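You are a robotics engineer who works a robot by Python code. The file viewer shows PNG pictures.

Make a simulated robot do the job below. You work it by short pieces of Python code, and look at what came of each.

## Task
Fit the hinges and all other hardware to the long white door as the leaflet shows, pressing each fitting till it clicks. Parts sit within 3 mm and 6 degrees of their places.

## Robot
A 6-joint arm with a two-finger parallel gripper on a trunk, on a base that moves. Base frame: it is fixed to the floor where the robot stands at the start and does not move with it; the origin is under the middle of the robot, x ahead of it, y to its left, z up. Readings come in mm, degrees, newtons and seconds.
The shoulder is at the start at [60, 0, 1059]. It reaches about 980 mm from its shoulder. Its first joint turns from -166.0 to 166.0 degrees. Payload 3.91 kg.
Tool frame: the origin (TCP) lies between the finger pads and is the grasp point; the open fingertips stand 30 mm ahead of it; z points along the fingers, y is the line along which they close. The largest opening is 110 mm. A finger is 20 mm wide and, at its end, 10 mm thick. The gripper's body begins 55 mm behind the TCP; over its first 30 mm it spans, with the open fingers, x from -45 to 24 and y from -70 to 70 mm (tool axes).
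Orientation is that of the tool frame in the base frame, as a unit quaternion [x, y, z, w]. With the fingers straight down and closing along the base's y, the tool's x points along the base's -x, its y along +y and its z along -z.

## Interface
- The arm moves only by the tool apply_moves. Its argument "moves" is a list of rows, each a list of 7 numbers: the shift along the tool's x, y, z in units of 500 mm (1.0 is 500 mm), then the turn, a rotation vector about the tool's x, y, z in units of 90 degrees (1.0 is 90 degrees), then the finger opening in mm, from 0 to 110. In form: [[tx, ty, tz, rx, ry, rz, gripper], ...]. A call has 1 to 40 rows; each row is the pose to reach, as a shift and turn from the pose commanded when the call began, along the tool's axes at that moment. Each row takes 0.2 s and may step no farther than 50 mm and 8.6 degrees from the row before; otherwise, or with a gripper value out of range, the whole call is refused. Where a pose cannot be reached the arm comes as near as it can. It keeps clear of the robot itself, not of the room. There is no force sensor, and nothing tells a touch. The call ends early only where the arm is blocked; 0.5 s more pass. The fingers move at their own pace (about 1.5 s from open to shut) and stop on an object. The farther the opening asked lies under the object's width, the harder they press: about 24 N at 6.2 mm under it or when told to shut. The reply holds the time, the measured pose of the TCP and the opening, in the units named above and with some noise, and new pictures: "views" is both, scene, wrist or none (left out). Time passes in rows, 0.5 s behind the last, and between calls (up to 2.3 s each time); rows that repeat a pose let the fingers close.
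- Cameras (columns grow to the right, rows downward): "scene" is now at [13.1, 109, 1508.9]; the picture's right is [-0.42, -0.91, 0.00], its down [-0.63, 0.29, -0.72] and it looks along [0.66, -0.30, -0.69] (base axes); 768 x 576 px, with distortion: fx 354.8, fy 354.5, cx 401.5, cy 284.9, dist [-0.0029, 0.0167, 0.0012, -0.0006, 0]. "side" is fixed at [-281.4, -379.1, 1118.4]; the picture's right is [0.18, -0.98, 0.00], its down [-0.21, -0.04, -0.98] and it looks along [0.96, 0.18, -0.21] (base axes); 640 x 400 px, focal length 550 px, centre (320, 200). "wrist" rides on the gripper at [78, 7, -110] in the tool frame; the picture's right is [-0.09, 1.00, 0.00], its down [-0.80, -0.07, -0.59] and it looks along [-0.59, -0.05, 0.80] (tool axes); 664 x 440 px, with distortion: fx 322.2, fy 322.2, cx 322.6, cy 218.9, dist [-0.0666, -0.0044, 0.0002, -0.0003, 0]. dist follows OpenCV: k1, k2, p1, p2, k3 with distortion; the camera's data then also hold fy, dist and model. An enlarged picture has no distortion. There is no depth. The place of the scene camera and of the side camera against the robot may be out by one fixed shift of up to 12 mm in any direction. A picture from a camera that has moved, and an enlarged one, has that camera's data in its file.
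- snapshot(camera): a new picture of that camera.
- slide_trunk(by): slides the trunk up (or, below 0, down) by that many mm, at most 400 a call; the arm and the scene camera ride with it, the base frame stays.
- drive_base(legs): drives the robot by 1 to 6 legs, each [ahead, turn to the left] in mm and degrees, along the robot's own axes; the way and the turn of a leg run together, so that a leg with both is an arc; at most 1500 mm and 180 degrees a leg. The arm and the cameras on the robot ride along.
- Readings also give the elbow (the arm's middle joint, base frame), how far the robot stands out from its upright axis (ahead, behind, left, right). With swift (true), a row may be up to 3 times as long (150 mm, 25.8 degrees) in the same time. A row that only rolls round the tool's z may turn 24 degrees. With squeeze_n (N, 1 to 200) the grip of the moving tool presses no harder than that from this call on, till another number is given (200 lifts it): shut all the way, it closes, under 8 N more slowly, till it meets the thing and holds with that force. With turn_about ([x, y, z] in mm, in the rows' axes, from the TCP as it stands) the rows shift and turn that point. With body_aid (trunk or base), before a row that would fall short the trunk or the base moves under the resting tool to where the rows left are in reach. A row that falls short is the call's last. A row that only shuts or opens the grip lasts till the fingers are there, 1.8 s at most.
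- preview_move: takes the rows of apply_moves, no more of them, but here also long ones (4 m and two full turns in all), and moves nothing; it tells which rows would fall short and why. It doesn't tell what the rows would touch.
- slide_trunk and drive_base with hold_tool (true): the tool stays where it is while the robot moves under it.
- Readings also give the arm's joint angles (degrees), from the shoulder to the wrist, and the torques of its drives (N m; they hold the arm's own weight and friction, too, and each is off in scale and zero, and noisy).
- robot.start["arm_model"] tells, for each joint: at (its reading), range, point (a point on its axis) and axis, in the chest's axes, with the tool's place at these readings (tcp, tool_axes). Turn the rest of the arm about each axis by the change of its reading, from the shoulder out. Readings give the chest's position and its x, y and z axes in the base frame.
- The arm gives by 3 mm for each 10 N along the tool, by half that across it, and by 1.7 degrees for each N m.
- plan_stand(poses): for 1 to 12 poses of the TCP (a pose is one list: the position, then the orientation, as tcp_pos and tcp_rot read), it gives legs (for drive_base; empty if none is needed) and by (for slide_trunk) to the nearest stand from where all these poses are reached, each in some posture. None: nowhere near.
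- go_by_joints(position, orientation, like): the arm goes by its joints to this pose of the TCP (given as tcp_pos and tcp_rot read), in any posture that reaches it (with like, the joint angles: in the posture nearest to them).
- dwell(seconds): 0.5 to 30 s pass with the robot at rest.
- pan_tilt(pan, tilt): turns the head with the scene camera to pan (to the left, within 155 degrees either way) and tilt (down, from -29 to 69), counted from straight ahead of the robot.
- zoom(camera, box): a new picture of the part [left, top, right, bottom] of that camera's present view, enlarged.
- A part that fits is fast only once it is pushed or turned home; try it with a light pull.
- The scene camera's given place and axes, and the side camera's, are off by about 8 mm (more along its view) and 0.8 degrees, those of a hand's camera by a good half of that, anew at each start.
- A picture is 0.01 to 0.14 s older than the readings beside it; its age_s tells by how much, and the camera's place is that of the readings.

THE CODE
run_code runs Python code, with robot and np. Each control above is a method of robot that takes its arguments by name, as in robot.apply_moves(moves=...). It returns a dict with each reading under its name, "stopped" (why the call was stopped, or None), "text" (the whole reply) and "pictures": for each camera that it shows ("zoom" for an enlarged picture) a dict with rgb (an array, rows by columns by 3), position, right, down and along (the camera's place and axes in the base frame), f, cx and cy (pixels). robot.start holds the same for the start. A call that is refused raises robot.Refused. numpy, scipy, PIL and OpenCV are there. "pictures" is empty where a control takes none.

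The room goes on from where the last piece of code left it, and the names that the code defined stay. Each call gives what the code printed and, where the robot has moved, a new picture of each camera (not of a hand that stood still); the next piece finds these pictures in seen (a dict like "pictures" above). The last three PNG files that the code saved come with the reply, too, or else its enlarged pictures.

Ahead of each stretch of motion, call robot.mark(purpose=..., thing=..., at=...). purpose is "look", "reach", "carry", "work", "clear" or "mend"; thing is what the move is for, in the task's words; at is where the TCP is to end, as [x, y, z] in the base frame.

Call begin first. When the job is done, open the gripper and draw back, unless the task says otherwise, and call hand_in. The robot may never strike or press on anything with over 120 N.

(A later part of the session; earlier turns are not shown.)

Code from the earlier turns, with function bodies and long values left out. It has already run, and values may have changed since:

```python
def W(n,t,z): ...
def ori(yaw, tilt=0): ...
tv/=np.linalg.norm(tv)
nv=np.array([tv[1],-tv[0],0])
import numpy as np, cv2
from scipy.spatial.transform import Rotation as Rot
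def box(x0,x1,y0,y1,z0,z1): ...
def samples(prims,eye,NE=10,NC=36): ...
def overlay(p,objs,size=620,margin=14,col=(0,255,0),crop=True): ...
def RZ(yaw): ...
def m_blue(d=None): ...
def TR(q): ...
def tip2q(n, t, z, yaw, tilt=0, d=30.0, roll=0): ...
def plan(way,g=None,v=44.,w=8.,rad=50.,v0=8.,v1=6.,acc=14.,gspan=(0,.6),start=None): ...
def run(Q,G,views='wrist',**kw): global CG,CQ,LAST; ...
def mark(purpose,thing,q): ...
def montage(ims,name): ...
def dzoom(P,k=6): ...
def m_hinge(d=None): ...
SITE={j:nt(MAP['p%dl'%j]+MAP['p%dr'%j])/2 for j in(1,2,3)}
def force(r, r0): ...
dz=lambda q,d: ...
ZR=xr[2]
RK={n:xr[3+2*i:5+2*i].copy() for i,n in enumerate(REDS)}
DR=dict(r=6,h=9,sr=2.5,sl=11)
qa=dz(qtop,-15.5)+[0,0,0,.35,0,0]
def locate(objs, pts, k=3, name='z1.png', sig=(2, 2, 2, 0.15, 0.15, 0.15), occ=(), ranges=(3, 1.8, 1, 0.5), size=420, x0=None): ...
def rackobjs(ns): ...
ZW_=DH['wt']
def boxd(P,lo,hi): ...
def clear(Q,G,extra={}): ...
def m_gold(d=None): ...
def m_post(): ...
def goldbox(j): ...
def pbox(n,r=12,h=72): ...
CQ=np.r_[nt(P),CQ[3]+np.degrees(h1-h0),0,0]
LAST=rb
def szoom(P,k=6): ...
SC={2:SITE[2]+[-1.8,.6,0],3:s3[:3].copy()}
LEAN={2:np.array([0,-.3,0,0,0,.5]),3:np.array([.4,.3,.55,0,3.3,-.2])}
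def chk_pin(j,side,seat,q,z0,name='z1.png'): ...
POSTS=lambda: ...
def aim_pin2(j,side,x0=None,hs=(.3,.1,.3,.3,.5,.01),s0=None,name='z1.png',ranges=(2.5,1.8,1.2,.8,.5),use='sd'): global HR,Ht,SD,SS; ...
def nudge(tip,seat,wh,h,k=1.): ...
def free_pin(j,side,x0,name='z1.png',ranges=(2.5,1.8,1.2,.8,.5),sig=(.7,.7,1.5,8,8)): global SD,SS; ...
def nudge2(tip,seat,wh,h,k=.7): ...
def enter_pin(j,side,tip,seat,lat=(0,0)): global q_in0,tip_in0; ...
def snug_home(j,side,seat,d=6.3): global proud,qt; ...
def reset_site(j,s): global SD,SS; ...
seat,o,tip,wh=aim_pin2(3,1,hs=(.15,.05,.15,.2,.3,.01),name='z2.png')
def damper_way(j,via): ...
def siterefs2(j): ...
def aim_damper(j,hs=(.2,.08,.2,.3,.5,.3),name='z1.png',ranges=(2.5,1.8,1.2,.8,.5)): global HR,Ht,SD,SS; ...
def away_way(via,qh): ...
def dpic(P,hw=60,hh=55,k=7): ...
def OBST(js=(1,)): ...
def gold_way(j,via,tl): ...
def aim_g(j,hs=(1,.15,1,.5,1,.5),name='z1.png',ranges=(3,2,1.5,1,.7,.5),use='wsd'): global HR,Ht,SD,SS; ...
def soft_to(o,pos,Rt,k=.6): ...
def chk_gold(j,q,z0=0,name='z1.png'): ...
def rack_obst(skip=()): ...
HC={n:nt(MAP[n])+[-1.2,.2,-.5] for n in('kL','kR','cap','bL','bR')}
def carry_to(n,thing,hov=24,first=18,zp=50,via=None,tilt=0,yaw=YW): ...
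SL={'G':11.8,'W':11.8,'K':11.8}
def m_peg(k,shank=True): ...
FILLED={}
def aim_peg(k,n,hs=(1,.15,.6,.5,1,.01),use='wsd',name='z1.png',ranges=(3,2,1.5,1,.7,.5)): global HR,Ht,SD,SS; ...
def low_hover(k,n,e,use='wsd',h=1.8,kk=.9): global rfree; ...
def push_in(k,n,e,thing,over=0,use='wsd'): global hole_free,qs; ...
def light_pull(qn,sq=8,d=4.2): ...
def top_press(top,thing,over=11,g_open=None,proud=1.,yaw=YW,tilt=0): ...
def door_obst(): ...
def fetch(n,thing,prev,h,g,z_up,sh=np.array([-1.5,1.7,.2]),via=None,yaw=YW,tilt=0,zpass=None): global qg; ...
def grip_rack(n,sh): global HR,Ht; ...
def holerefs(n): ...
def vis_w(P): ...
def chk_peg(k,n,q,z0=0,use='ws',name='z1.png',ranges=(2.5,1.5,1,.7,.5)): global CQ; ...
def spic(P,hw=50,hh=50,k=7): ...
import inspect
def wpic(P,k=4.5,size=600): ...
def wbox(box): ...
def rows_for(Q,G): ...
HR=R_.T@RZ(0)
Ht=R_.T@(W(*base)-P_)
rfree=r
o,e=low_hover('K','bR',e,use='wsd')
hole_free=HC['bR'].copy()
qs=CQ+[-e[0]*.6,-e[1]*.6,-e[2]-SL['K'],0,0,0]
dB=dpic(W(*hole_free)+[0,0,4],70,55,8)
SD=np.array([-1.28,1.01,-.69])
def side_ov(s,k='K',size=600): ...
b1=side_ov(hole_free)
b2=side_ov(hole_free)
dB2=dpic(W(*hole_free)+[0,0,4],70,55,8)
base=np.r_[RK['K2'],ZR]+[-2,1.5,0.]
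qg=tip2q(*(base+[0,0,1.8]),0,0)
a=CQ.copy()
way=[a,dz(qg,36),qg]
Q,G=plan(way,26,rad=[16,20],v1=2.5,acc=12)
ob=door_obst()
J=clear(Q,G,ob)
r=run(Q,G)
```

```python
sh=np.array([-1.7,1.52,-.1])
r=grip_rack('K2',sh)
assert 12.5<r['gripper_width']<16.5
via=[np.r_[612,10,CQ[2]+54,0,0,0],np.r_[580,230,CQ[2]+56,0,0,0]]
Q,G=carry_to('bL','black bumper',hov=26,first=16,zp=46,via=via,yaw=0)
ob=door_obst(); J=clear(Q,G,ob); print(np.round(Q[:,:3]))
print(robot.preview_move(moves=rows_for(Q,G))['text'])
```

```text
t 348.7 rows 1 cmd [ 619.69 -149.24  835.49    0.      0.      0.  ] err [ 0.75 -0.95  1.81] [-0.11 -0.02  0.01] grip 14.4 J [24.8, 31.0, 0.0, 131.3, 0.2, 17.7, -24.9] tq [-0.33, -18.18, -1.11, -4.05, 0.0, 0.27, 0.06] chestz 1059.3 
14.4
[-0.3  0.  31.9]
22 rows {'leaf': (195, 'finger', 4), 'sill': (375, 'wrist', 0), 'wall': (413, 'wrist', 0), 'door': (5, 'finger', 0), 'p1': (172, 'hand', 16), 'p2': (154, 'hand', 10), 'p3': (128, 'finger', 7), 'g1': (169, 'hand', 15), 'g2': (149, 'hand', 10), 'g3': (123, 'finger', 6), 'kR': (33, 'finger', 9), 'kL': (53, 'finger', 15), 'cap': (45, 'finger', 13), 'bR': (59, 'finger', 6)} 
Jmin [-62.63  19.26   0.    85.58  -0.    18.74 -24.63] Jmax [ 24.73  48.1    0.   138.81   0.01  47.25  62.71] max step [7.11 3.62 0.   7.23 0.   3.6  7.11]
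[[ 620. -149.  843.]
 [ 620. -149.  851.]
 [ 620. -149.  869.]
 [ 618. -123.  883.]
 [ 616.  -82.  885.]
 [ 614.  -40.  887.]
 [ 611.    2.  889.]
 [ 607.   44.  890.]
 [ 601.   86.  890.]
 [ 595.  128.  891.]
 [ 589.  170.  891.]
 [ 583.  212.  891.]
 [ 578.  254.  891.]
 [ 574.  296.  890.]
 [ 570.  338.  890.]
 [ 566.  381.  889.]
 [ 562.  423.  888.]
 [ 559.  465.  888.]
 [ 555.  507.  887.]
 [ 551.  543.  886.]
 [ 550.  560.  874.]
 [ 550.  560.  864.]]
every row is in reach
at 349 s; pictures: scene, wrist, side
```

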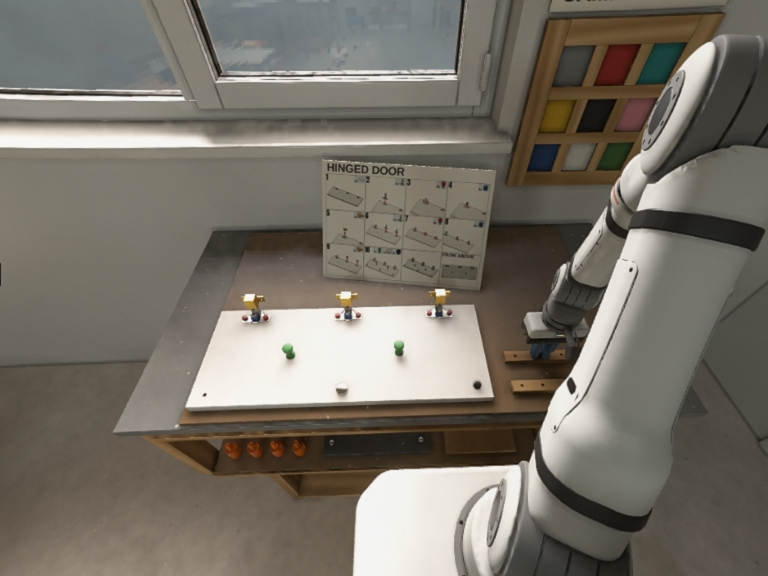

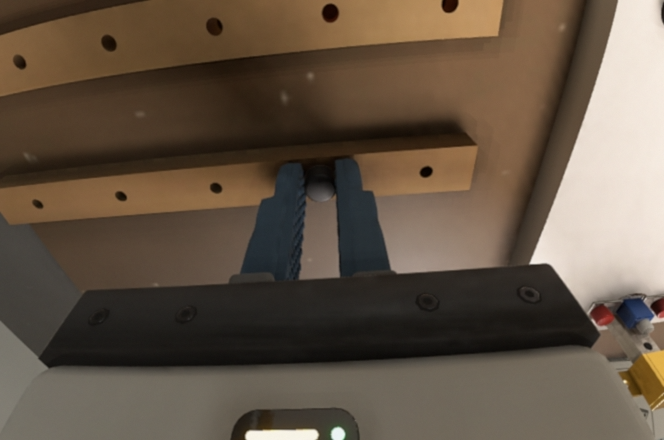

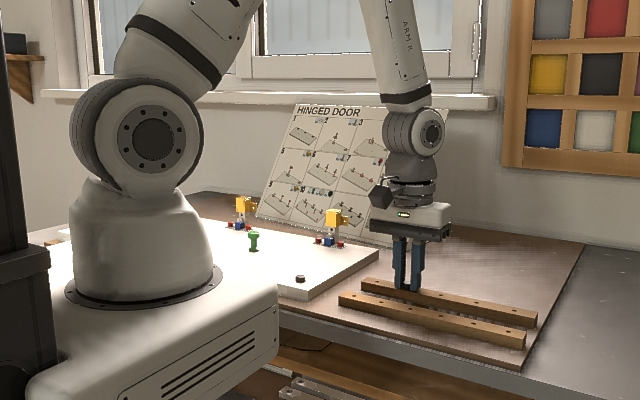

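```python
r=run(Q,G); rfree=r
SS=np.array([-1.3,.7,-.7])
o,e=aim_peg('K','bL',use='ws'); print(HC['bL'])
```

```text
t 353.5 rows 22 cmd [549.89 560.17 864.16   0.     0.     0.  ] err [-0.44 -0.81  3.54] [0.   0.   0.01] grip 14.2 J [-62.7, 47.7, 0.0, 85.7, 0.0, 46.4, 62.8] tq [-0.31, -25.78, -1.03, -6.59, 0.21, 0.13, 0.01] chestz 1059.4 
  fit n 109 median err mm 0.09
in hand [-0.4   0.02 -0.16  0.   -0.21  0.  ] sd [0.28 0.1  0.46 0.49 0.92 0.01] 
site [550.48 559.46 805.95] change [ 0.29 -0.71 -0.31] sd [0.39 0.1  0.81] rot [ 0.   -0.01 -0.  ] cams [-1.42 -0.9  -1.84 -1.28  1.01 -0.69]
TIP rel hole [ 0.16  0.72 17.47] lean (n,t) [-0.21  0.  ] Ht [-0.72  0.02 31.74] 1
[550.48 559.46 805.95]
at 354 s; pictures: scene, wrist, side, z1.png
```

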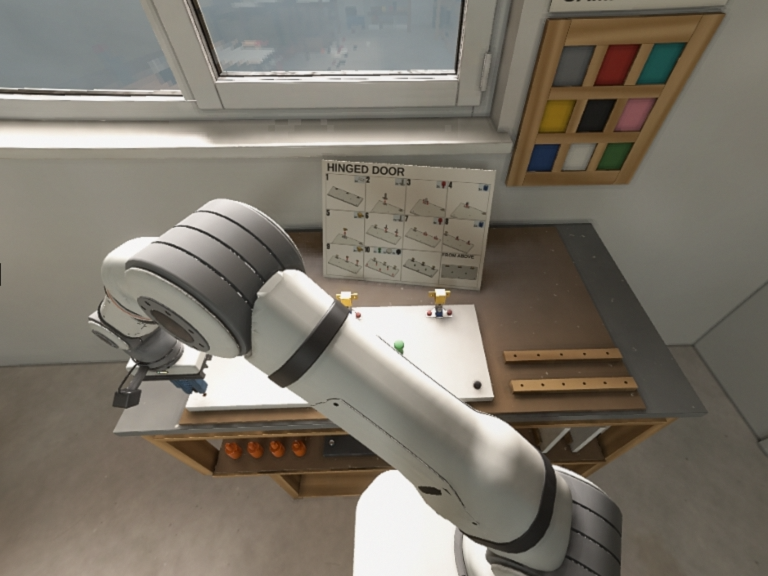

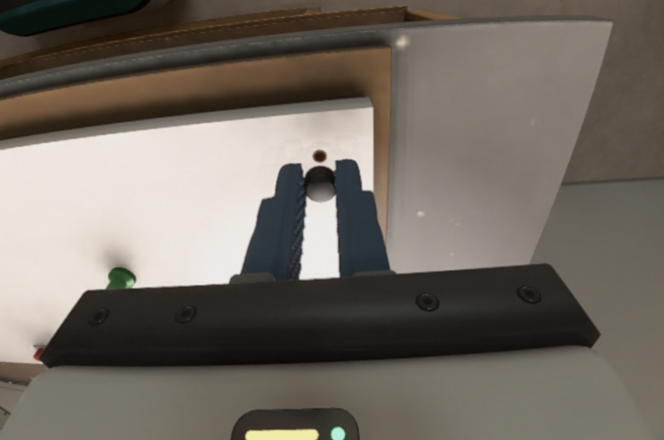

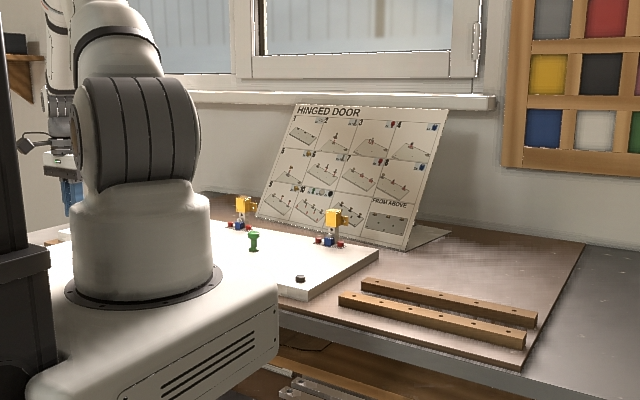

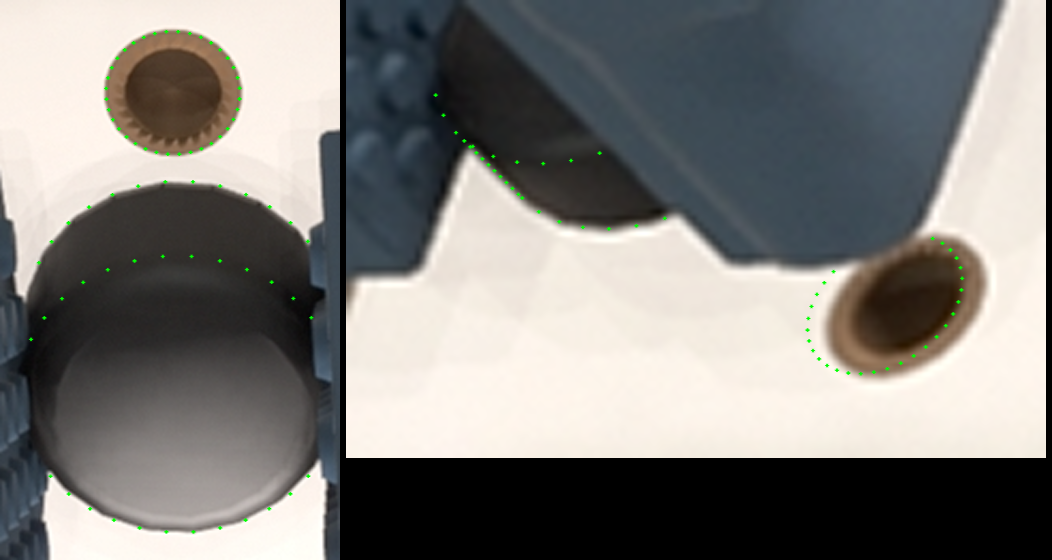

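```python
H0=HC['bL'].copy(); HR0,Ht0=HR.copy(),Ht.copy()
HC['bL']=H0+[.8,0,-1.7]; SS=np.array([-1.4,-.9,-1.84])
o,e=aim_peg('K','bL',hs=(.6,.1,.6,.4,.6,.01),use='ws',ranges=(1.2,.9,.7,.5)); print(HC['bL'])
```

```text
Traceback (most recent call last):
  File "code200", line 3, in <module>
    o,e=aim_peg('K','bL',hs=(.6,.1,.6,.4,.6,.01),use='ws',ranges=(1.2,.9,.7,.5)); print(HC['bL'])
        ~~~~~~~^^^^^^^^^^^^^^^^^^^^^^^^^^^^^^^^^^^^^^^^^^^^^^^^^^^^^^^^^^^^^^^^^
  File "code165", line 26, in aim_peg
    if vis_w(X) and len(pts)<4: pts.append(X); kw.append(5)
       ~~~~~^^^
  File "code173", line 16, in vis_w
    return c[2]>50 and np.hypot(*c[:2])/c[2]<1.3 and 12<u<652 and 12<v<262
           ^^^^^^^^^^^^^^^^^^^^^^^^^^^^^^^^^^^^^^^^^^^^^^^^^^^^^^^^^^^^^^^
ValueError: The truth value of an array with more than one element is ambiguous. Use a.any() or a.all()
at 354 s; pictures: none, as the robot has not moved
```

```python
import types
users={}
def names(co):
    s=set(co.co_names)
    for c in co.co_consts:
        if isinstance(c,types.CodeType): s|=names(c)
    return s
for k_,v_ in list(globals().items()):
    if isinstance(v_,types.FunctionType) and v_.__globals__ is globals():
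        for nm_ in ('H0','HR0','Ht0','a1','a2','b1','b2','s1','s2','e1','e2','e2_','TL','Pc','Pb','dB','dB2','tl','Qp','a','base','way','via','hov','qh','q','j','p','f'):
            if nm_ in names(v_.__code__): users.setdefault(nm_,[]).append(k_)
print(users)
```

```text
{'H0': ['ori', 'endpose', 'RZ']}
at 354 s; pictures: none, as the robot has not moved
```

```python
import dis
print(W(1,0,0),W(0,1,0), np.degrees(np.arctan2(W(1,0,0)[1],W(1,0,0)[0])))
dis.dis(ori)
print(HR0, Ht0, LAST['tcp_rot'])
```

```text
[ 0.93 -0.37  0.  ] [0.37 0.93 0.  ] -21.440962132012693
  7           RESUME                   0

  9           LOAD_GLOBAL              0 (np)
              LOAD_ATTR                3 (array + NULL|self)
              BUILD_LIST               0
              LOAD_CONST               1 ((-1, 0, 0))
              LIST_EXTEND              1
              BUILD_LIST               0
              LOAD_CONST               2 ((0, 1, 0))
              LIST_EXTEND              1
              BUILD_LIST               0
              LOAD_CONST               3 ((0, 0, -1.0))
              LIST_EXTEND              1
              BUILD_LIST               3
              CALL                     1
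              LOAD_ATTR                4 (T)
              STORE_FAST               2 (R0)

 10           LOAD_GLOBAL              6 (Rot)
              LOAD_ATTR                9 (from_euler + NULL|self)
              LOAD_CONST               4 ('z')
              LOAD_GLOBAL             10 (H0)
              LOAD_FAST                0 (yaw)
              BINARY_OP                0 (+)
              LOAD_CONST               5 (True)
              LOAD_CONST               6 (('degrees',))
              CALL_KW                  3
              LOAD_ATTR               13 (as_matrix + NULL|self)
              CALL                     0
              LOAD_GLOBAL              6 (Rot)
              LOAD_ATTR                9 (from_euler + NULL|self)
              LOAD_CONST               7 ('y')
              LOAD_FAST                1 (tilt)
              UNARY_NEGATIVE
              LOAD_CONST               5 (True)
              LOAD_CONST               6 (('degrees',))
              CALL_KW                  3
              LOAD_ATTR               13 (as_matrix + NULL|self)
              CALL                     0
              BINARY_OP                4 (@)
              LOAD_FAST                2 (R0)
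              BINARY_OP                4 (@)
              RETURN_VALUE
[[-1. -0.  0.]
 [ 0.  1.  0.]
 [-0.  0. -1.]] [-0.72  0.02 31.74] [0.186, 0.983, 0.0, 0.0]
at 354 s; pictures: none, as the robot has not moved
```

```python
hole_prev=H0.copy(); H0=float(np.degrees(np.arctan2(nv[1],nv[0])))
print(H0, np.degrees(Rot.from_matrix(TR(CQ)[1].T@Rot.from_quat(LAST['tcp_rot']).as_matrix()).as_rotvec()))
HC['bL']=hole_prev+[.8,0,-1.7]; SS=np.array([-1.4,-.9,-1.84])
o,e=aim_peg('K','bL',hs=(.6,.1,.6,.4,.6,.01),use='ws',ranges=(1.2,.9,.7,.5)); print(HC['bL'])
```

```text
-21.440962132012693 [ 0.    0.   -0.01]
  fit n 124 median err mm 0.08
in hand [-0.05  0.    0.04  0.01 -0.1   0.  ] sd [0.25 0.08 0.43 0.39 0.58 0.01] 
site [551.23 559.35 804.31] change [-0.05 -0.11  0.05] sd [0.32 0.1  0.69] rot [-0.   -0.01 -0.  ] cams [-1.28 -0.82 -1.86 -1.28  1.01 -0.69]
TIP rel hole [-0.53  0.83 19.08] lean (n,t) [-0.31  0.02] Ht [-0.77  0.02 31.78] 1
[551.23 559.35 804.31]
at 354 s; pictures: z1.png
```

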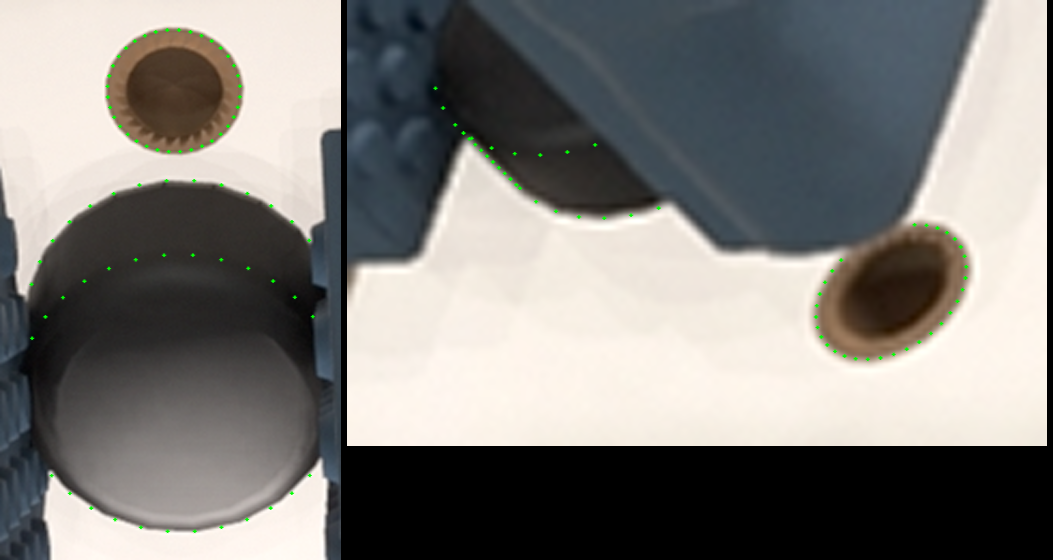

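```python
wide0=robot.snapshot(camera='wrist')['pictures']['wrist']
o,e=low_hover('K','bL',e,use='ws'); print(HC['bL'])
```

```text
t 354.3 rows 2 cmd [550.37 559.42 846.88   0.     0.     0.  ] err [ 0.37 -0.31  2.42] [0.   0.   0.01] grip 14.2 J [-62.6, 49.3, 0.0, 85.9, 0.0, 44.7, 62.7] tq [0.11, -26.27, -1.19, -7.51, 0.04, 0.19, 0.09] chestz 1059.3 
  fit n 84 median err mm 0.05
in hand [ 0.03  0.    0.03  0.   -0.01  0.  ] sd [0.09 0.05 0.13 0.15 0.2  0.01] 
site [550.54 559.92 803.13] change [-0.69  0.58 -1.18] sd [0.33 0.12 0.7 ] rot [0. 0. 0.] cams [-2.17 -0.54 -2.14 -1.28  1.01 -0.69]
TIP rel hole [ 0.61 -0.49  2.95] lean (n,t) [-0.32  0.02] Ht [-0.73  0.02 31.8 ] 1
[550.54 559.92 803.13]
at 354 s; pictures: scene, wrist, side, z2.png
```

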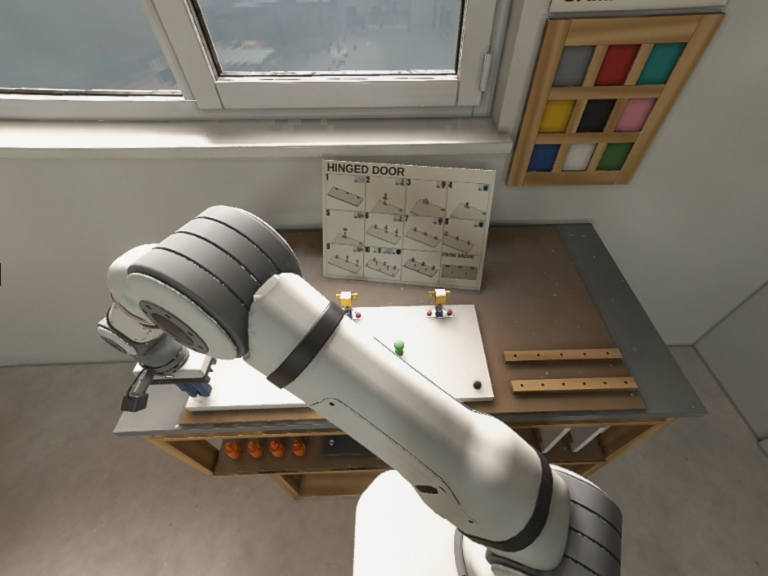

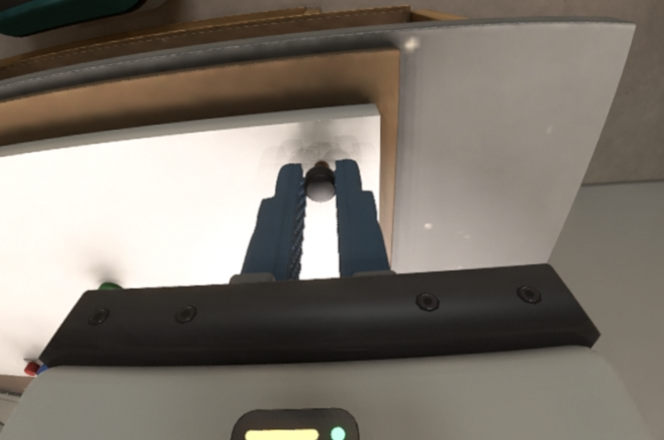

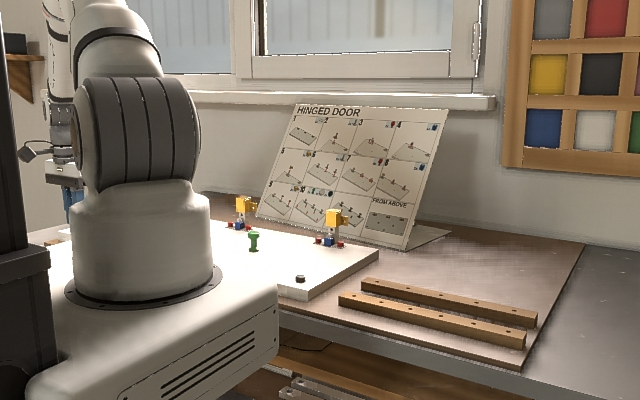

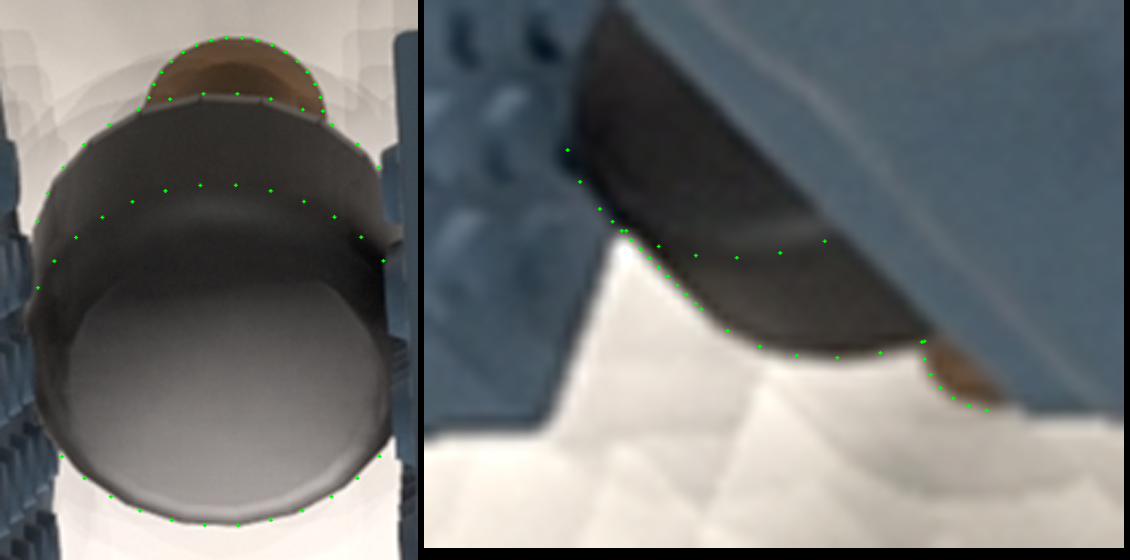

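```python
hole_free=HC['bL'].copy(); qs=CQ+[-.65,.35,-e[2]-SL['K']+.6,0,0,0]; mark('work','black bumper',qs)
Q=[dz(qs,SL['K']-.5),dz(qs,4.5),dz(qs,.5),dz(qs,-4),dz(qs,-8),dz(qs,-8)]
r=run(np.array(Q),np.zeros(len(Q))); print('force',force(r,rfree))
HRk,Htk=HR.copy(),Ht.copy(); SSk=SS.copy()
o,e2=aim_peg('K','bL',hs=(.3,.05,1.,.8,1.5,.01),use='w',ranges=(2.5,1.8,1.2,.8,.5)); HC['bL']=hole_free.copy(); SS=SSk.copy()
def scene_ov(s,k='K',size=600):
    p=szoom(W(*s)+[0,0,10]); return overlay(dict(p,occ=[],position=p['position']+W(*SS)),[(m_peg(k,False),RZ(0),W(*s))],size)
ov1=scene_ov(hole_free); wv1=wbox([270,90,400,210]); montage([ov1,wv1],'z2.png')
```

```text
t 355.6 rows 6 cmd [549.72 559.77 827.53   0.     0.     0.  ] err [ 2.26 -1.35 10.27] [ 0.27 -0.18 -0.01] grip 14.7 J [-62.6, 50.6, 0.0, 85.6, -0.1, 43.5, 62.8] tq [-0.06, -16.37, -0.67, -4.11, 0.12, -0.34, 0.05] chestz 1059.5 
force [16. 12.]
  fit n 19 median err mm 0.06
in hand [-0.05 -0.01 -0.63 -0.09 -0.32 -0.  ] sd [0.26 0.05 0.42 0.76 1.36 0.01] 
site [550.54 559.92 803.13] change [0. 0. 0.] sd [2. 2. 2.] rot [0. 0. 0.] cams [-2.17 -0.54 -2.14 -1.28  1.01 -0.69]
TIP rel hole [  0.08  -0.13 -15.77] lean (n,t) [-0.64 -0.07] Ht [-0.81  0.02 31.17] 1
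at 356 s; pictures: scene, wrist, side, z1.png, z2.png
```

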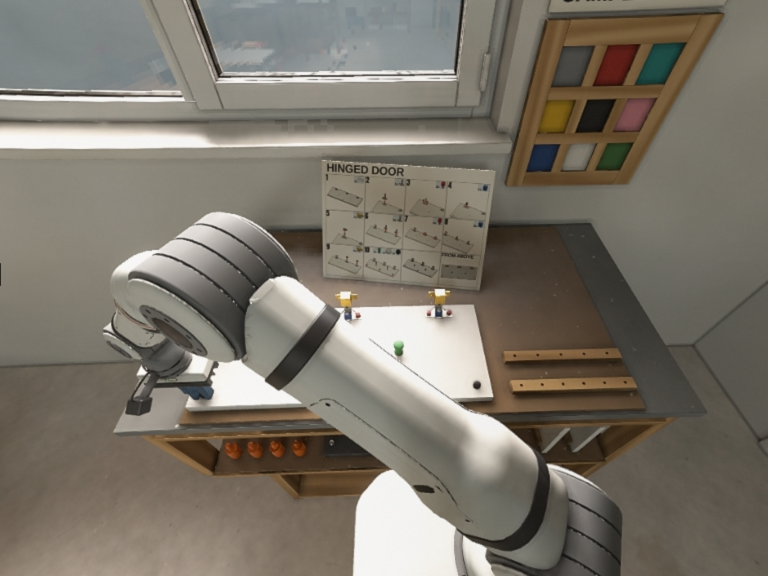

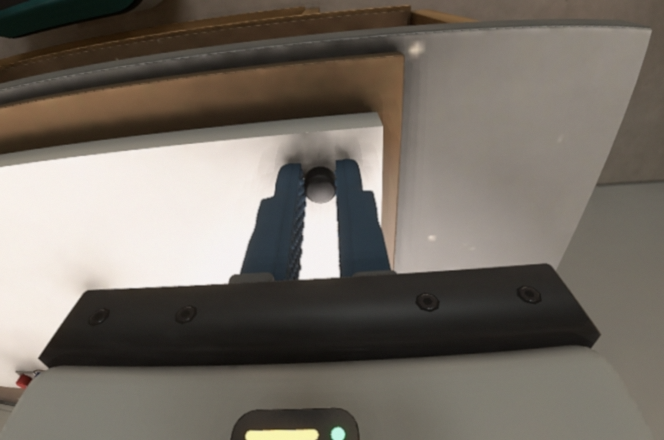

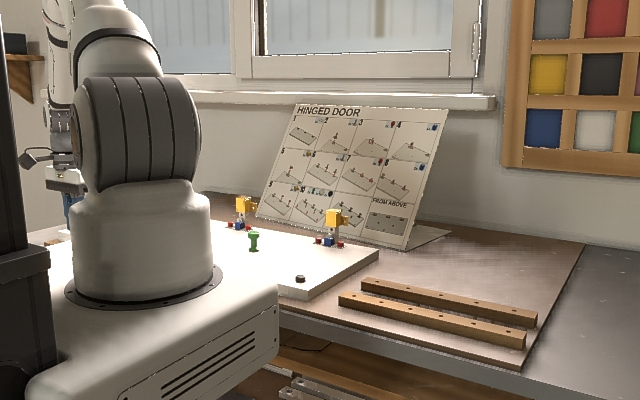

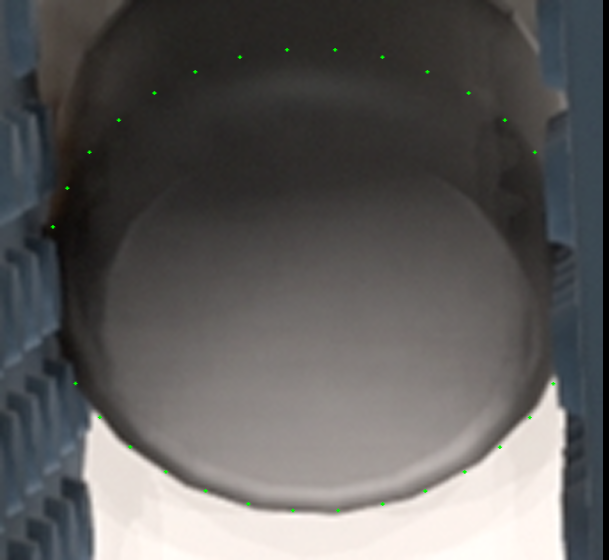

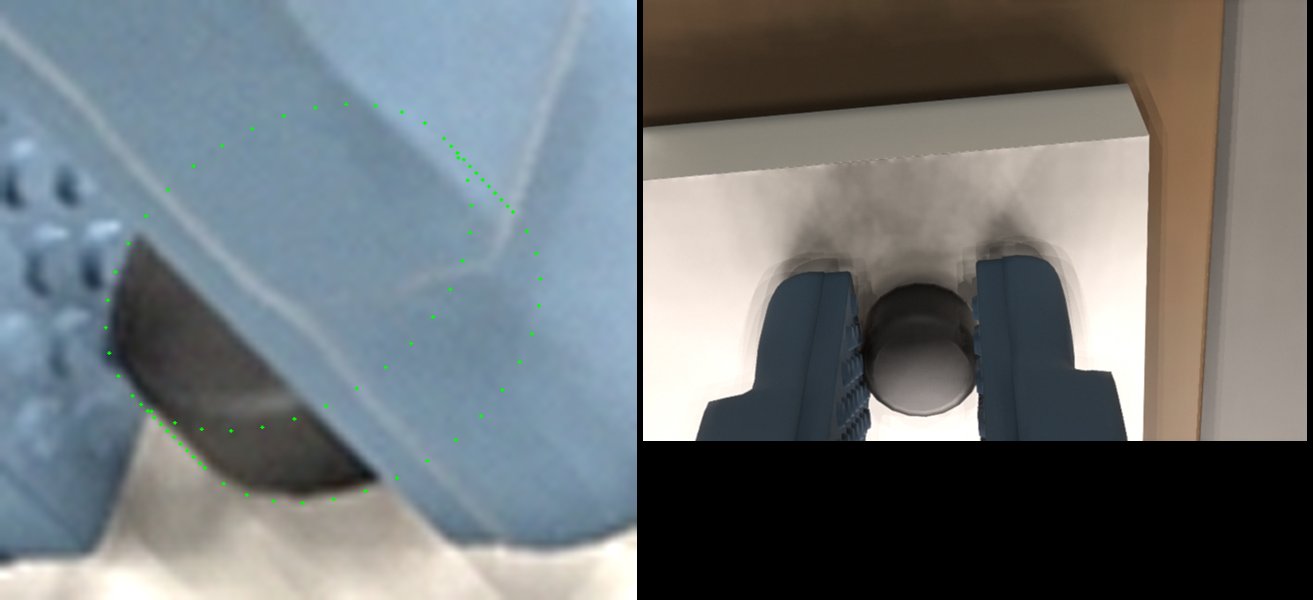

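```python
mark('work','black bumper',dz(qs,4))
r=light_pull(dz(qs,.3),sq=5,d=3.6)
ov2=scene_ov(hole_free); wv2=wbox([270,90,400,210]); montage([ov1,ov2],'z1.png'); montage([wv1,wv2],'z2.png')
```

```text
t 356.9 rows 5 cmd [549.72 559.77 839.43   0.     0.     0.  ] err [ 1.44 -1.46  0.37] [ 0.09  0.13 -0.12] grip 14.9 J [-62.6, 50.2, 0.0, 85.9, 0.2, 43.8, 62.5] tq [0.56, -29.92, -1.19, -8.3, 0.07, 0.2, -0.02] chestz 1059.3 
force [-5.9 -2.8] 14.9
at 357 s; pictures: scene, wrist, side, z1.png, z2.png
```

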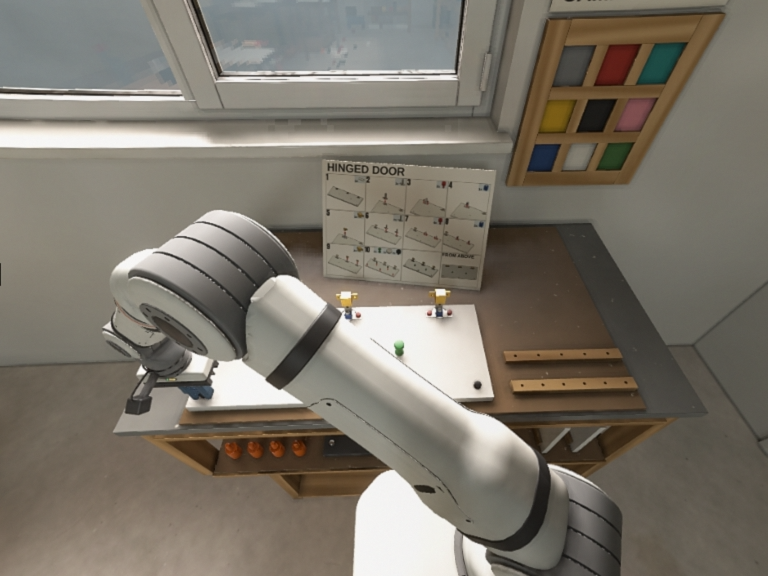

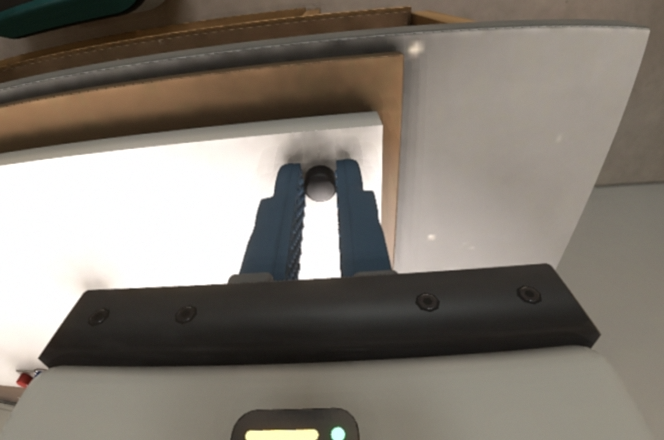

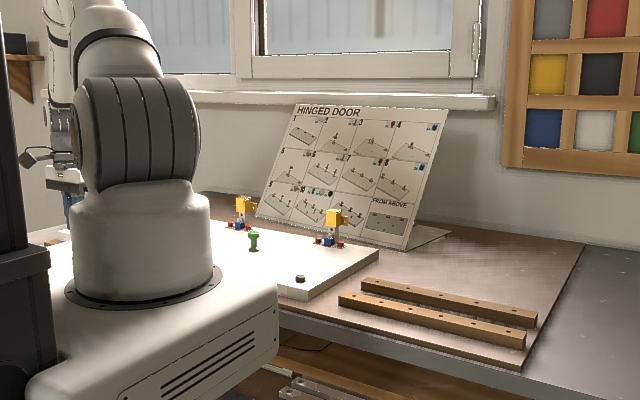

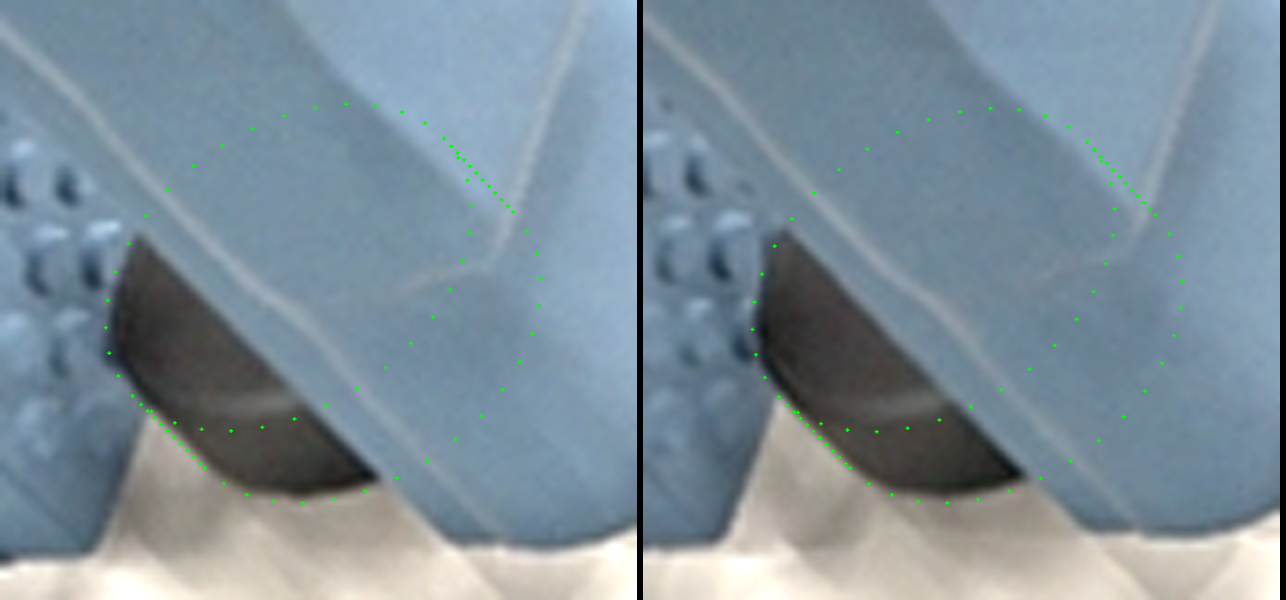

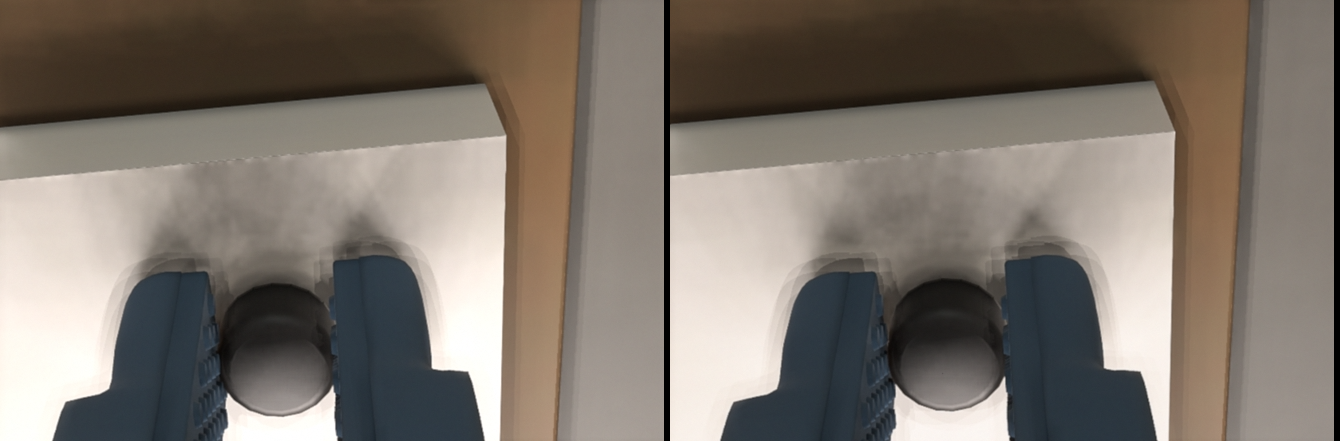

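```python
FILLED['bL']='K'
print(SITE, ZW_)
cands=[k_ for k_,v_ in globals().items() if isinstance(v_,types.FunctionType) and v_.__globals__ is globals()]
print(cands)
```

```text
{1: array([738.12, 499.95, 806.75]), 2: array([738.12, 279.76, 806.76]), 3: array([738.21,  59.49, 806.76])} 1.8
['zsave', 'cam_R', 'ray', 'proj', 'tri', 'onz', 'blob', 'add', 'names', 'corr', 'res', 'nt', 'W', 'ori', 'pose7', 'endpose', 'seg', 'crop', 'f', 'zoomP', 'blob2', 'redblob', 'detect', 'BA', 'cp', 'sub', 'bright', 'save', 'box', 'cyl', 'ring', 'line', 'samples', 'hidden', 'pj', 'vis_samples', 'img_of', 'fit', 'overlay', 'montage', 'RZ', 'm_hinge', 'm_gold', 'm_blue', 'obj', 'fitgroup', 'fun', 'TR', 'Q6', 'tip2q', 'dense', 'plan', 'rows_of', 'run', 'go', 'pv', 'mark', 'hpt', 'wz', 'grab', 'camtool', 'camT', 'padlines', 'resT', 'doorobj', 'getL', 'getR', 'fingers', 'camC', 'wzoom', 'szoom', 'dzoom', 'pads', 'inhand', 'held', 'cf', 'q_for', 'm_cup', 'site', 'relfit', 'fk', 'force', 'press_q', 'look', 'seatfit', 'camC2', 'dz', 'cylobj', 'm_green', 'fun2', 'm_red', 'm_rack', 'locate', 'rackobjs', 'pick_rack', 'q_up', 'hinge_at', 'doorfeat', 'check', 'dobj', 'cat', 'release', 'fetch', 'carry', 'aim', 'siterefs', 'seat_q', 'insert', 'top_press', 'bq', 'hingeobjs', 'rect', 'regrip_pull', 'ik', 'boxd', 'body', 'clear', 'postbox', 'gq', 'partfit', 'm_post', 'aim_gold', 'rehold', 'q_soft', 'goldbox', 'pbox', 'back', 'sweep', 'poses', 'holeobjs', 'hq', 'place_hinge', 'seathinge', 'lean', 'sidez', 'track', 'rise', 'carry_pin', 'aim_pin', 'push_pin', 'chk_pin', 'home', 'leave_fetch', 'POSTS', 'fit_pin', 'closeup', 'aim_pin2', 'nudge', 'free_pin', 'nudge2', 'enter_pin', 'snug_home', 'reset_site', 'damper_way', 'seen_holes', 'siterefs2', 'aim_damper', 'away_way', 'dpic', 'OBST', 'gold_way', 'aim_g',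 'soft_to', 'chk_gold', 'rack_obst', 'carry_to', 'm_peg', 'holerefs', 'vis_w', 'aim_peg', 'low_hover', 'push_in', 'light_pull', 'door_obst', 'grip_rack', 'chk_peg', 'spic', 'wpic', 'wbox', 'rows_for', 'side_ov', 'scene_ov']
at 357 s; pictures: none, as the robot has not moved
```

```python
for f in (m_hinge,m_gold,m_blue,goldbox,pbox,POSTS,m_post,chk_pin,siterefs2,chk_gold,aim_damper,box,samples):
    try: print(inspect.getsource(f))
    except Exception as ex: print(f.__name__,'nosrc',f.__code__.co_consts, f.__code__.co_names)
print(DR); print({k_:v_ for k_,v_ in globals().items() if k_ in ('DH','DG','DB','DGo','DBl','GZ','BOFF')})
print(goldbox(1),POSTS())
montage([dpic(W(*SITE[3])+[0,0,32],130,120,3),spic(W(*SITE[3])+[0,0,30],110,120,3)],'z1.png')
```

```text
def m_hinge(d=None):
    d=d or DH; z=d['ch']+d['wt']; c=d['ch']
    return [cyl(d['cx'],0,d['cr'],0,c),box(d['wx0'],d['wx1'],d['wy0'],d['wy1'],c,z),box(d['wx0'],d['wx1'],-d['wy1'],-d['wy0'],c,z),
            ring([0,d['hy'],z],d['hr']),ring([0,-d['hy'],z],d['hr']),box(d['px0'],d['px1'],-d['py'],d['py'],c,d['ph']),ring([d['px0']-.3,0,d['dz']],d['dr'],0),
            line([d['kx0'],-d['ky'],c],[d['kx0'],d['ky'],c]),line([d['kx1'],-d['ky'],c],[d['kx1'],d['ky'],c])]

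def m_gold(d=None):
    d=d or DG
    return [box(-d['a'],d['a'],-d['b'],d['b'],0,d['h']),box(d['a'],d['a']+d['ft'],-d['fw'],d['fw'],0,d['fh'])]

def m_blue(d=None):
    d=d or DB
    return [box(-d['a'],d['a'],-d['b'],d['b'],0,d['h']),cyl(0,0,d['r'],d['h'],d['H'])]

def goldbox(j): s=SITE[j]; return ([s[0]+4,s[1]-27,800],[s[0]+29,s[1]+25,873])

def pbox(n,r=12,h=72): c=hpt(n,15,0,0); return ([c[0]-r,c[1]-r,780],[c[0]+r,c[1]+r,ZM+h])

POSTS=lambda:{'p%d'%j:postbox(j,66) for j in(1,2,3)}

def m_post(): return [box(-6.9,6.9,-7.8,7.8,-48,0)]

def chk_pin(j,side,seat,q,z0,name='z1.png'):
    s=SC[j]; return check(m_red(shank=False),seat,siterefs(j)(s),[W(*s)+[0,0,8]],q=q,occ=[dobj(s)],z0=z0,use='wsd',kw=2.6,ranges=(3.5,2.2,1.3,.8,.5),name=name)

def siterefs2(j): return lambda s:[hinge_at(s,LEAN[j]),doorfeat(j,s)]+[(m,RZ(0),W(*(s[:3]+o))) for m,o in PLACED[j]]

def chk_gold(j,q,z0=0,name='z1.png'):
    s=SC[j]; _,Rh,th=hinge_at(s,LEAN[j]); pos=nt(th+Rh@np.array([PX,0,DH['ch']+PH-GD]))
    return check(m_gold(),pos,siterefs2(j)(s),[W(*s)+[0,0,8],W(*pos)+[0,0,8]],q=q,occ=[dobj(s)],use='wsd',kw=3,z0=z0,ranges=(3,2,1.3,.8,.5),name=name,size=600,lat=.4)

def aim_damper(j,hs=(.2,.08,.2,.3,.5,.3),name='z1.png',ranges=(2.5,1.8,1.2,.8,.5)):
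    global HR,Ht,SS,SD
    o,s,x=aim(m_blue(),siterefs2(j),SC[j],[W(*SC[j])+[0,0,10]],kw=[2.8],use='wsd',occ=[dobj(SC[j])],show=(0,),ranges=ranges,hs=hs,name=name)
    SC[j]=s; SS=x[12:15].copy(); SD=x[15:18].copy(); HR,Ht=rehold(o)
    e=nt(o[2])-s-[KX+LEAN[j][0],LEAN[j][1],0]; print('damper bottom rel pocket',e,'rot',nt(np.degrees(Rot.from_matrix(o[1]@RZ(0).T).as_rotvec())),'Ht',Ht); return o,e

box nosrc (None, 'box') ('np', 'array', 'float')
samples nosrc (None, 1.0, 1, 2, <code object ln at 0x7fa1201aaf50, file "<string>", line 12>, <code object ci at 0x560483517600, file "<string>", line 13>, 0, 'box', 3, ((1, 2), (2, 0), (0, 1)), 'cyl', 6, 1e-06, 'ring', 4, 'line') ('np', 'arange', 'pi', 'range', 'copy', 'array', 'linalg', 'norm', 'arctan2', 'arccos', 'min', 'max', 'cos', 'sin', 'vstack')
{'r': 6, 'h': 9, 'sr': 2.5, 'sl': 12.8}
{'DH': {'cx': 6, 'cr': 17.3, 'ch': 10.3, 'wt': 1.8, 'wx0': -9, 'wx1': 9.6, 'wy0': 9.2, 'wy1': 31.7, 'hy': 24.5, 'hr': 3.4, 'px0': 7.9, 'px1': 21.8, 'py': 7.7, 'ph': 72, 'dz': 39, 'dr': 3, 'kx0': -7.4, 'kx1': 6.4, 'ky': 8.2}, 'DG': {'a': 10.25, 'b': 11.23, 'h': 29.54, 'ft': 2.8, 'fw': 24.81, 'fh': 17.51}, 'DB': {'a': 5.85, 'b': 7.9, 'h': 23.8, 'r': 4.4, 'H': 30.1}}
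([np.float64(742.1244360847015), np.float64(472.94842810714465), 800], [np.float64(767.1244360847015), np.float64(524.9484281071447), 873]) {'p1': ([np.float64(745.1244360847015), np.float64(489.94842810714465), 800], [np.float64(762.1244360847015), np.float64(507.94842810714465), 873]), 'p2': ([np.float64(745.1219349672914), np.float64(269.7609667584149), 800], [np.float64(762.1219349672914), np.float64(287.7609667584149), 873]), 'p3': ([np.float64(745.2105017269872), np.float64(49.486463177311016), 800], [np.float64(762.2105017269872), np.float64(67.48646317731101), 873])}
at 357 s; pictures: z1.png
```

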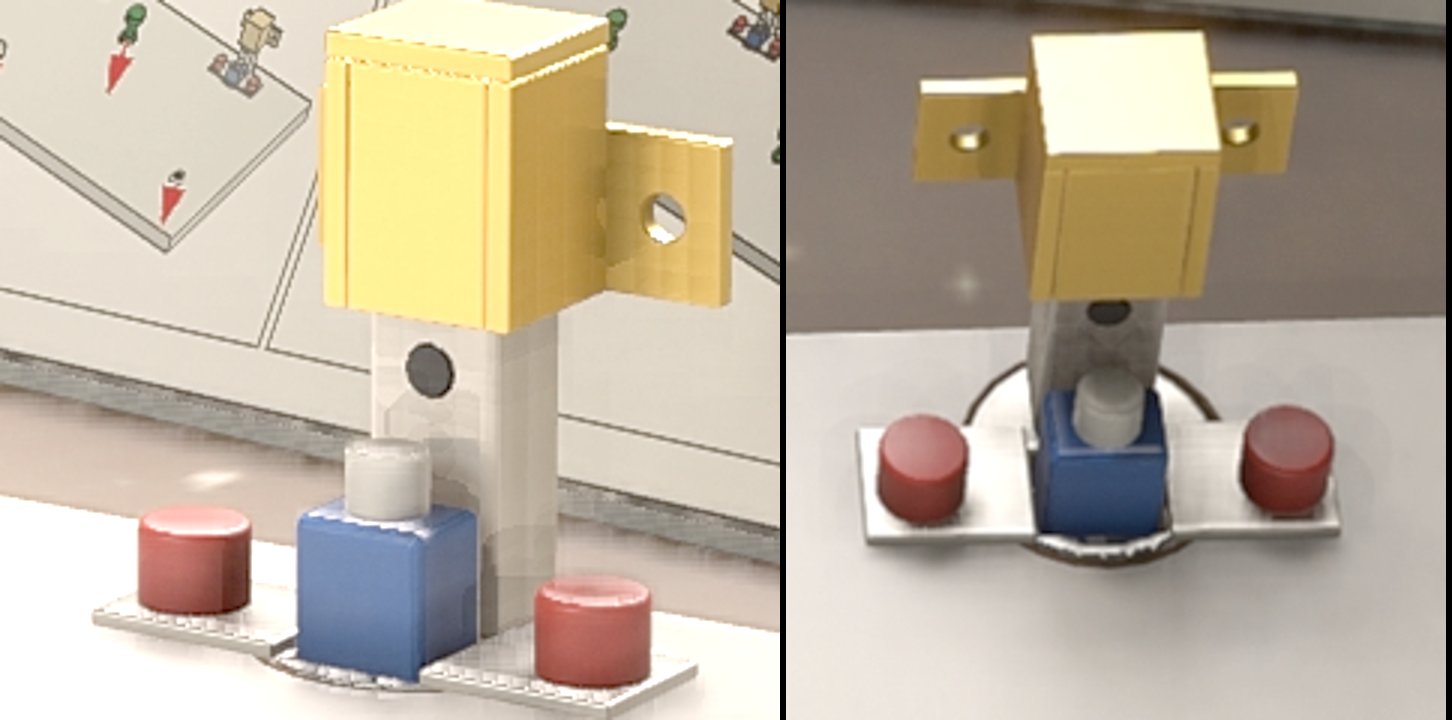

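```python
print(SC, LEAN)
s1_=np.array(SC[1][:3],float); pin=s1_+[0,-24.5,1.8]
YP=60; ux=np.array([np.cos(np.radians(YP)),np.sin(np.radians(YP)),0])
tip=pin-4*ux+[0,0,2.6]; qg=tip2q(*tip,YP,0); print(pin,qg)
a=CQ.copy(); a[2]=872
qa=qg+np.r_[-22*ux[:2],26,0,0,0]
way=[a,np.r_[675,455,872,45,0,0],qa,qg+np.r_[0,0,7,0,0,0],qg]
Q,G=plan(way,23,rad=[16,40,14,5],v1=2.5,acc=12); G[:]=np.linspace(26,23,len(G))
fine={'goldbody':(s1_+[4,-13,34],s1_+[26,12,66]),'wing':(s1_+[24.5,-26.5,34],s1_+[29,25,54]),'damper':(s1_+[-6.6,-8.2,0],s1_+[5.6,8.2,23]),'post':(s1_+[7,-9,0],s1_+[23,8,40]),'pinL':(s1_+[-6,18.5,0],s1_+[6,30.5,11])}
def fpts(q,g):
    P,R=TR(q); L=[]
    for sg in(-1,1):
        for z_ in np.arange(-55,30.4,2.):
            th=15.5 if z_<3 else 10.5
            for x_ in (-10.4,0,10.4):
                for y_ in np.linspace(0,th,6): L.append([x_,sg*(g/2+y_),z_])
    for x_ in np.linspace(-45,24,8):
        for y_ in np.linspace(-70,70,15): L.append([x_,y_,-55])
    X=np.array(L)@R.T+P; return np.c_[X@nv,X@tv,X[:,2]]
Qd=np.vstack([np.linspace(Q[i],Q[i+1],4,endpoint=False) for i in range(len(Q)-1)]+[Q[-1:]])
for k_,(lo,hi) in fine.items(): print(k_,round(min(boxd(fpts(q,23),lo,hi).min() for q in Qd),1))
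ob=door_obst(); J=clear(Q,G,{k_:v_ for k_,v_ in ob.items() if k_ not in('p1','g1')}); print(np.round(Q,1))
```

```text
{2: array([736.74, 279.82, 805.25]), 3: array([736.91,  60.22, 806.68])} {2: array([-0.38, -0.54,  0.17,  0.05,  0.45,  0.65]), 3: array([ 0.3 ,  0.42, -0.06,  0.3 ,  0.  ,  0.24])}
Traceback (most recent call last):
  File "code209", line 2, in <module>
    s1_=np.array(SC[1][:3],float); pin=s1_+[0,-24.5,1.8]
                 ~~^^^
KeyError: 1
at 357 s; pictures: none, as the robot has not moved
```

```python
s1_=SITE[1]+[-1,0,-2.3]; pin=s1_+[0,-24.5,1.8]
YP=60; ux=np.array([np.cos(np.radians(YP)),np.sin(np.radians(YP)),0])
tip=pin-4*ux+[0,0,2.4]; qg=tip2q(*tip,YP,0); print(pin,qg)
a=CQ.copy(); a[2]=870
qa=qg+np.r_[-20*ux[:2],26,0,0,0]
way=[a,np.r_[675,462,870,45,0,0],qa,qg+np.r_[0,0,9,0,0,0],qg]
Q,G=plan(way,23,rad=[16,40,14,5],v1=2.5,acc=12); G[:]=np.linspace(26,23,len(G))
fine={'goldbody':(s1_+[4,-13,34],s1_+[26,12,66]),'wing':(s1_+[24.5,-26.5,34],s1_+[29,25,54]),'damper':(s1_+[-6.6,-8.2,0],s1_+[5.6,8.2,23]),'post':(s1_+[7,-9,0],s1_+[23,8,40]),'pinL':(s1_+[-6,18.5,0],s1_+[6,30.5,11])}
def fpts(q,g):
    P,R=TR(q); L=[]
    for sg in(-1,1):
        for z_ in np.arange(-55,30.4,2.):
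            th=15.5 if z_<3 else 10.5
            for x_ in (-10.4,0,10.4):
                for y_ in np.linspace(0,th,6): L.append([x_,sg*(g/2+y_),z_])
    for x_ in np.linspace(-45,24,8):
        for y_ in np.linspace(-70,70,15): L.append([x_,y_,-55])
    X=np.array(L)@R.T+P; return np.c_[X@nv,X@tv,X[:,2]]
Qd=np.vstack([np.linspace(Q[i],Q[i+1],4,endpoint=False) for i in range(len(Q)-1)]+[Q[-1:]])
for k_,(lo,hi) in fine.items(): print(k_,round(min(boxd(fpts(q,23),lo,hi).min() for q in Qd),1))
dd=[]
for q in Qd:
    X=fpts(q,23); dd.append(np.hypot(np.maximum(np.hypot(*(X[:,:2]-pin[:2]).T)-6,0),np.maximum(X[:,2]-pin[2]-9,0)).min())
print('pin',np.round(min(dd),1))
ob=door_obst(); J=clear(Q,G,{k_:v_ for k_,v_ in ob.items() if k_ not in('p1','g1')}); print(np.round(Q,1))
```

```text
[737.12 475.45 806.25] [735.12 471.98 838.65  60.     0.     0.  ]
goldbody 10.8
wing 4.4
damper 4.4
post 14.4
pinL 28.2
pin 6.2
12 rows {'leaf': (150, 'hand', 11), 'sill': (260, 'wrist', 11), 'wall': (281, 'hand', 11), 'door': (1, 'finger', 11), 'p2': (121, 'hand', 8), 'p3': (324, 'cam', 9), 'g2': (105, 'hand', 8), 'g3': (308, 'cam', 9), 'kR': (239, 'cam', 9), 'kL': (46, 'finger', 6), 'cap': (190, 'hand', 4), 'bR': (404, 'cam', 8), 'bL': (8, 'finger', 0)} 
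Jmin [-62.63  46.29   0.    75.32   0.01  45.12 -15.61] Jmax [-44.13  55.25   0.    88.29   0.01  50.    62.71] max step [ 2.55  2.82  0.    4.2   0.    1.56 10.2 ]
[[549.7 559.8 852.6   0.    0.    0. ]
 [557.7 553.5 869.3   2.9   0.    0. ]
 [575.5 539.7 870.    9.3   0.    0. ]
 [596.7 523.1 870.   16.9   0.    0. ]
 [618.  506.5 870.   24.5   0.    0. ]
 [639.3 489.9 870.   32.2   0.    0. ]
 [660.9 474.3 869.8  39.8   0.    0. ]
 [683.9 462.6 868.7  47.5   0.    0. ]
 [707.5 457.2 866.5  54.7   0.    0. ]
 [727.6 460.2 859.4  59.8   0.    0. ]
 [734.8 471.4 846.5  60.    0.    0. ]
 [735.1 472.  838.7  60.    0.    0. ]]
at 357 s; pictures: none, as the robot has not moved
```

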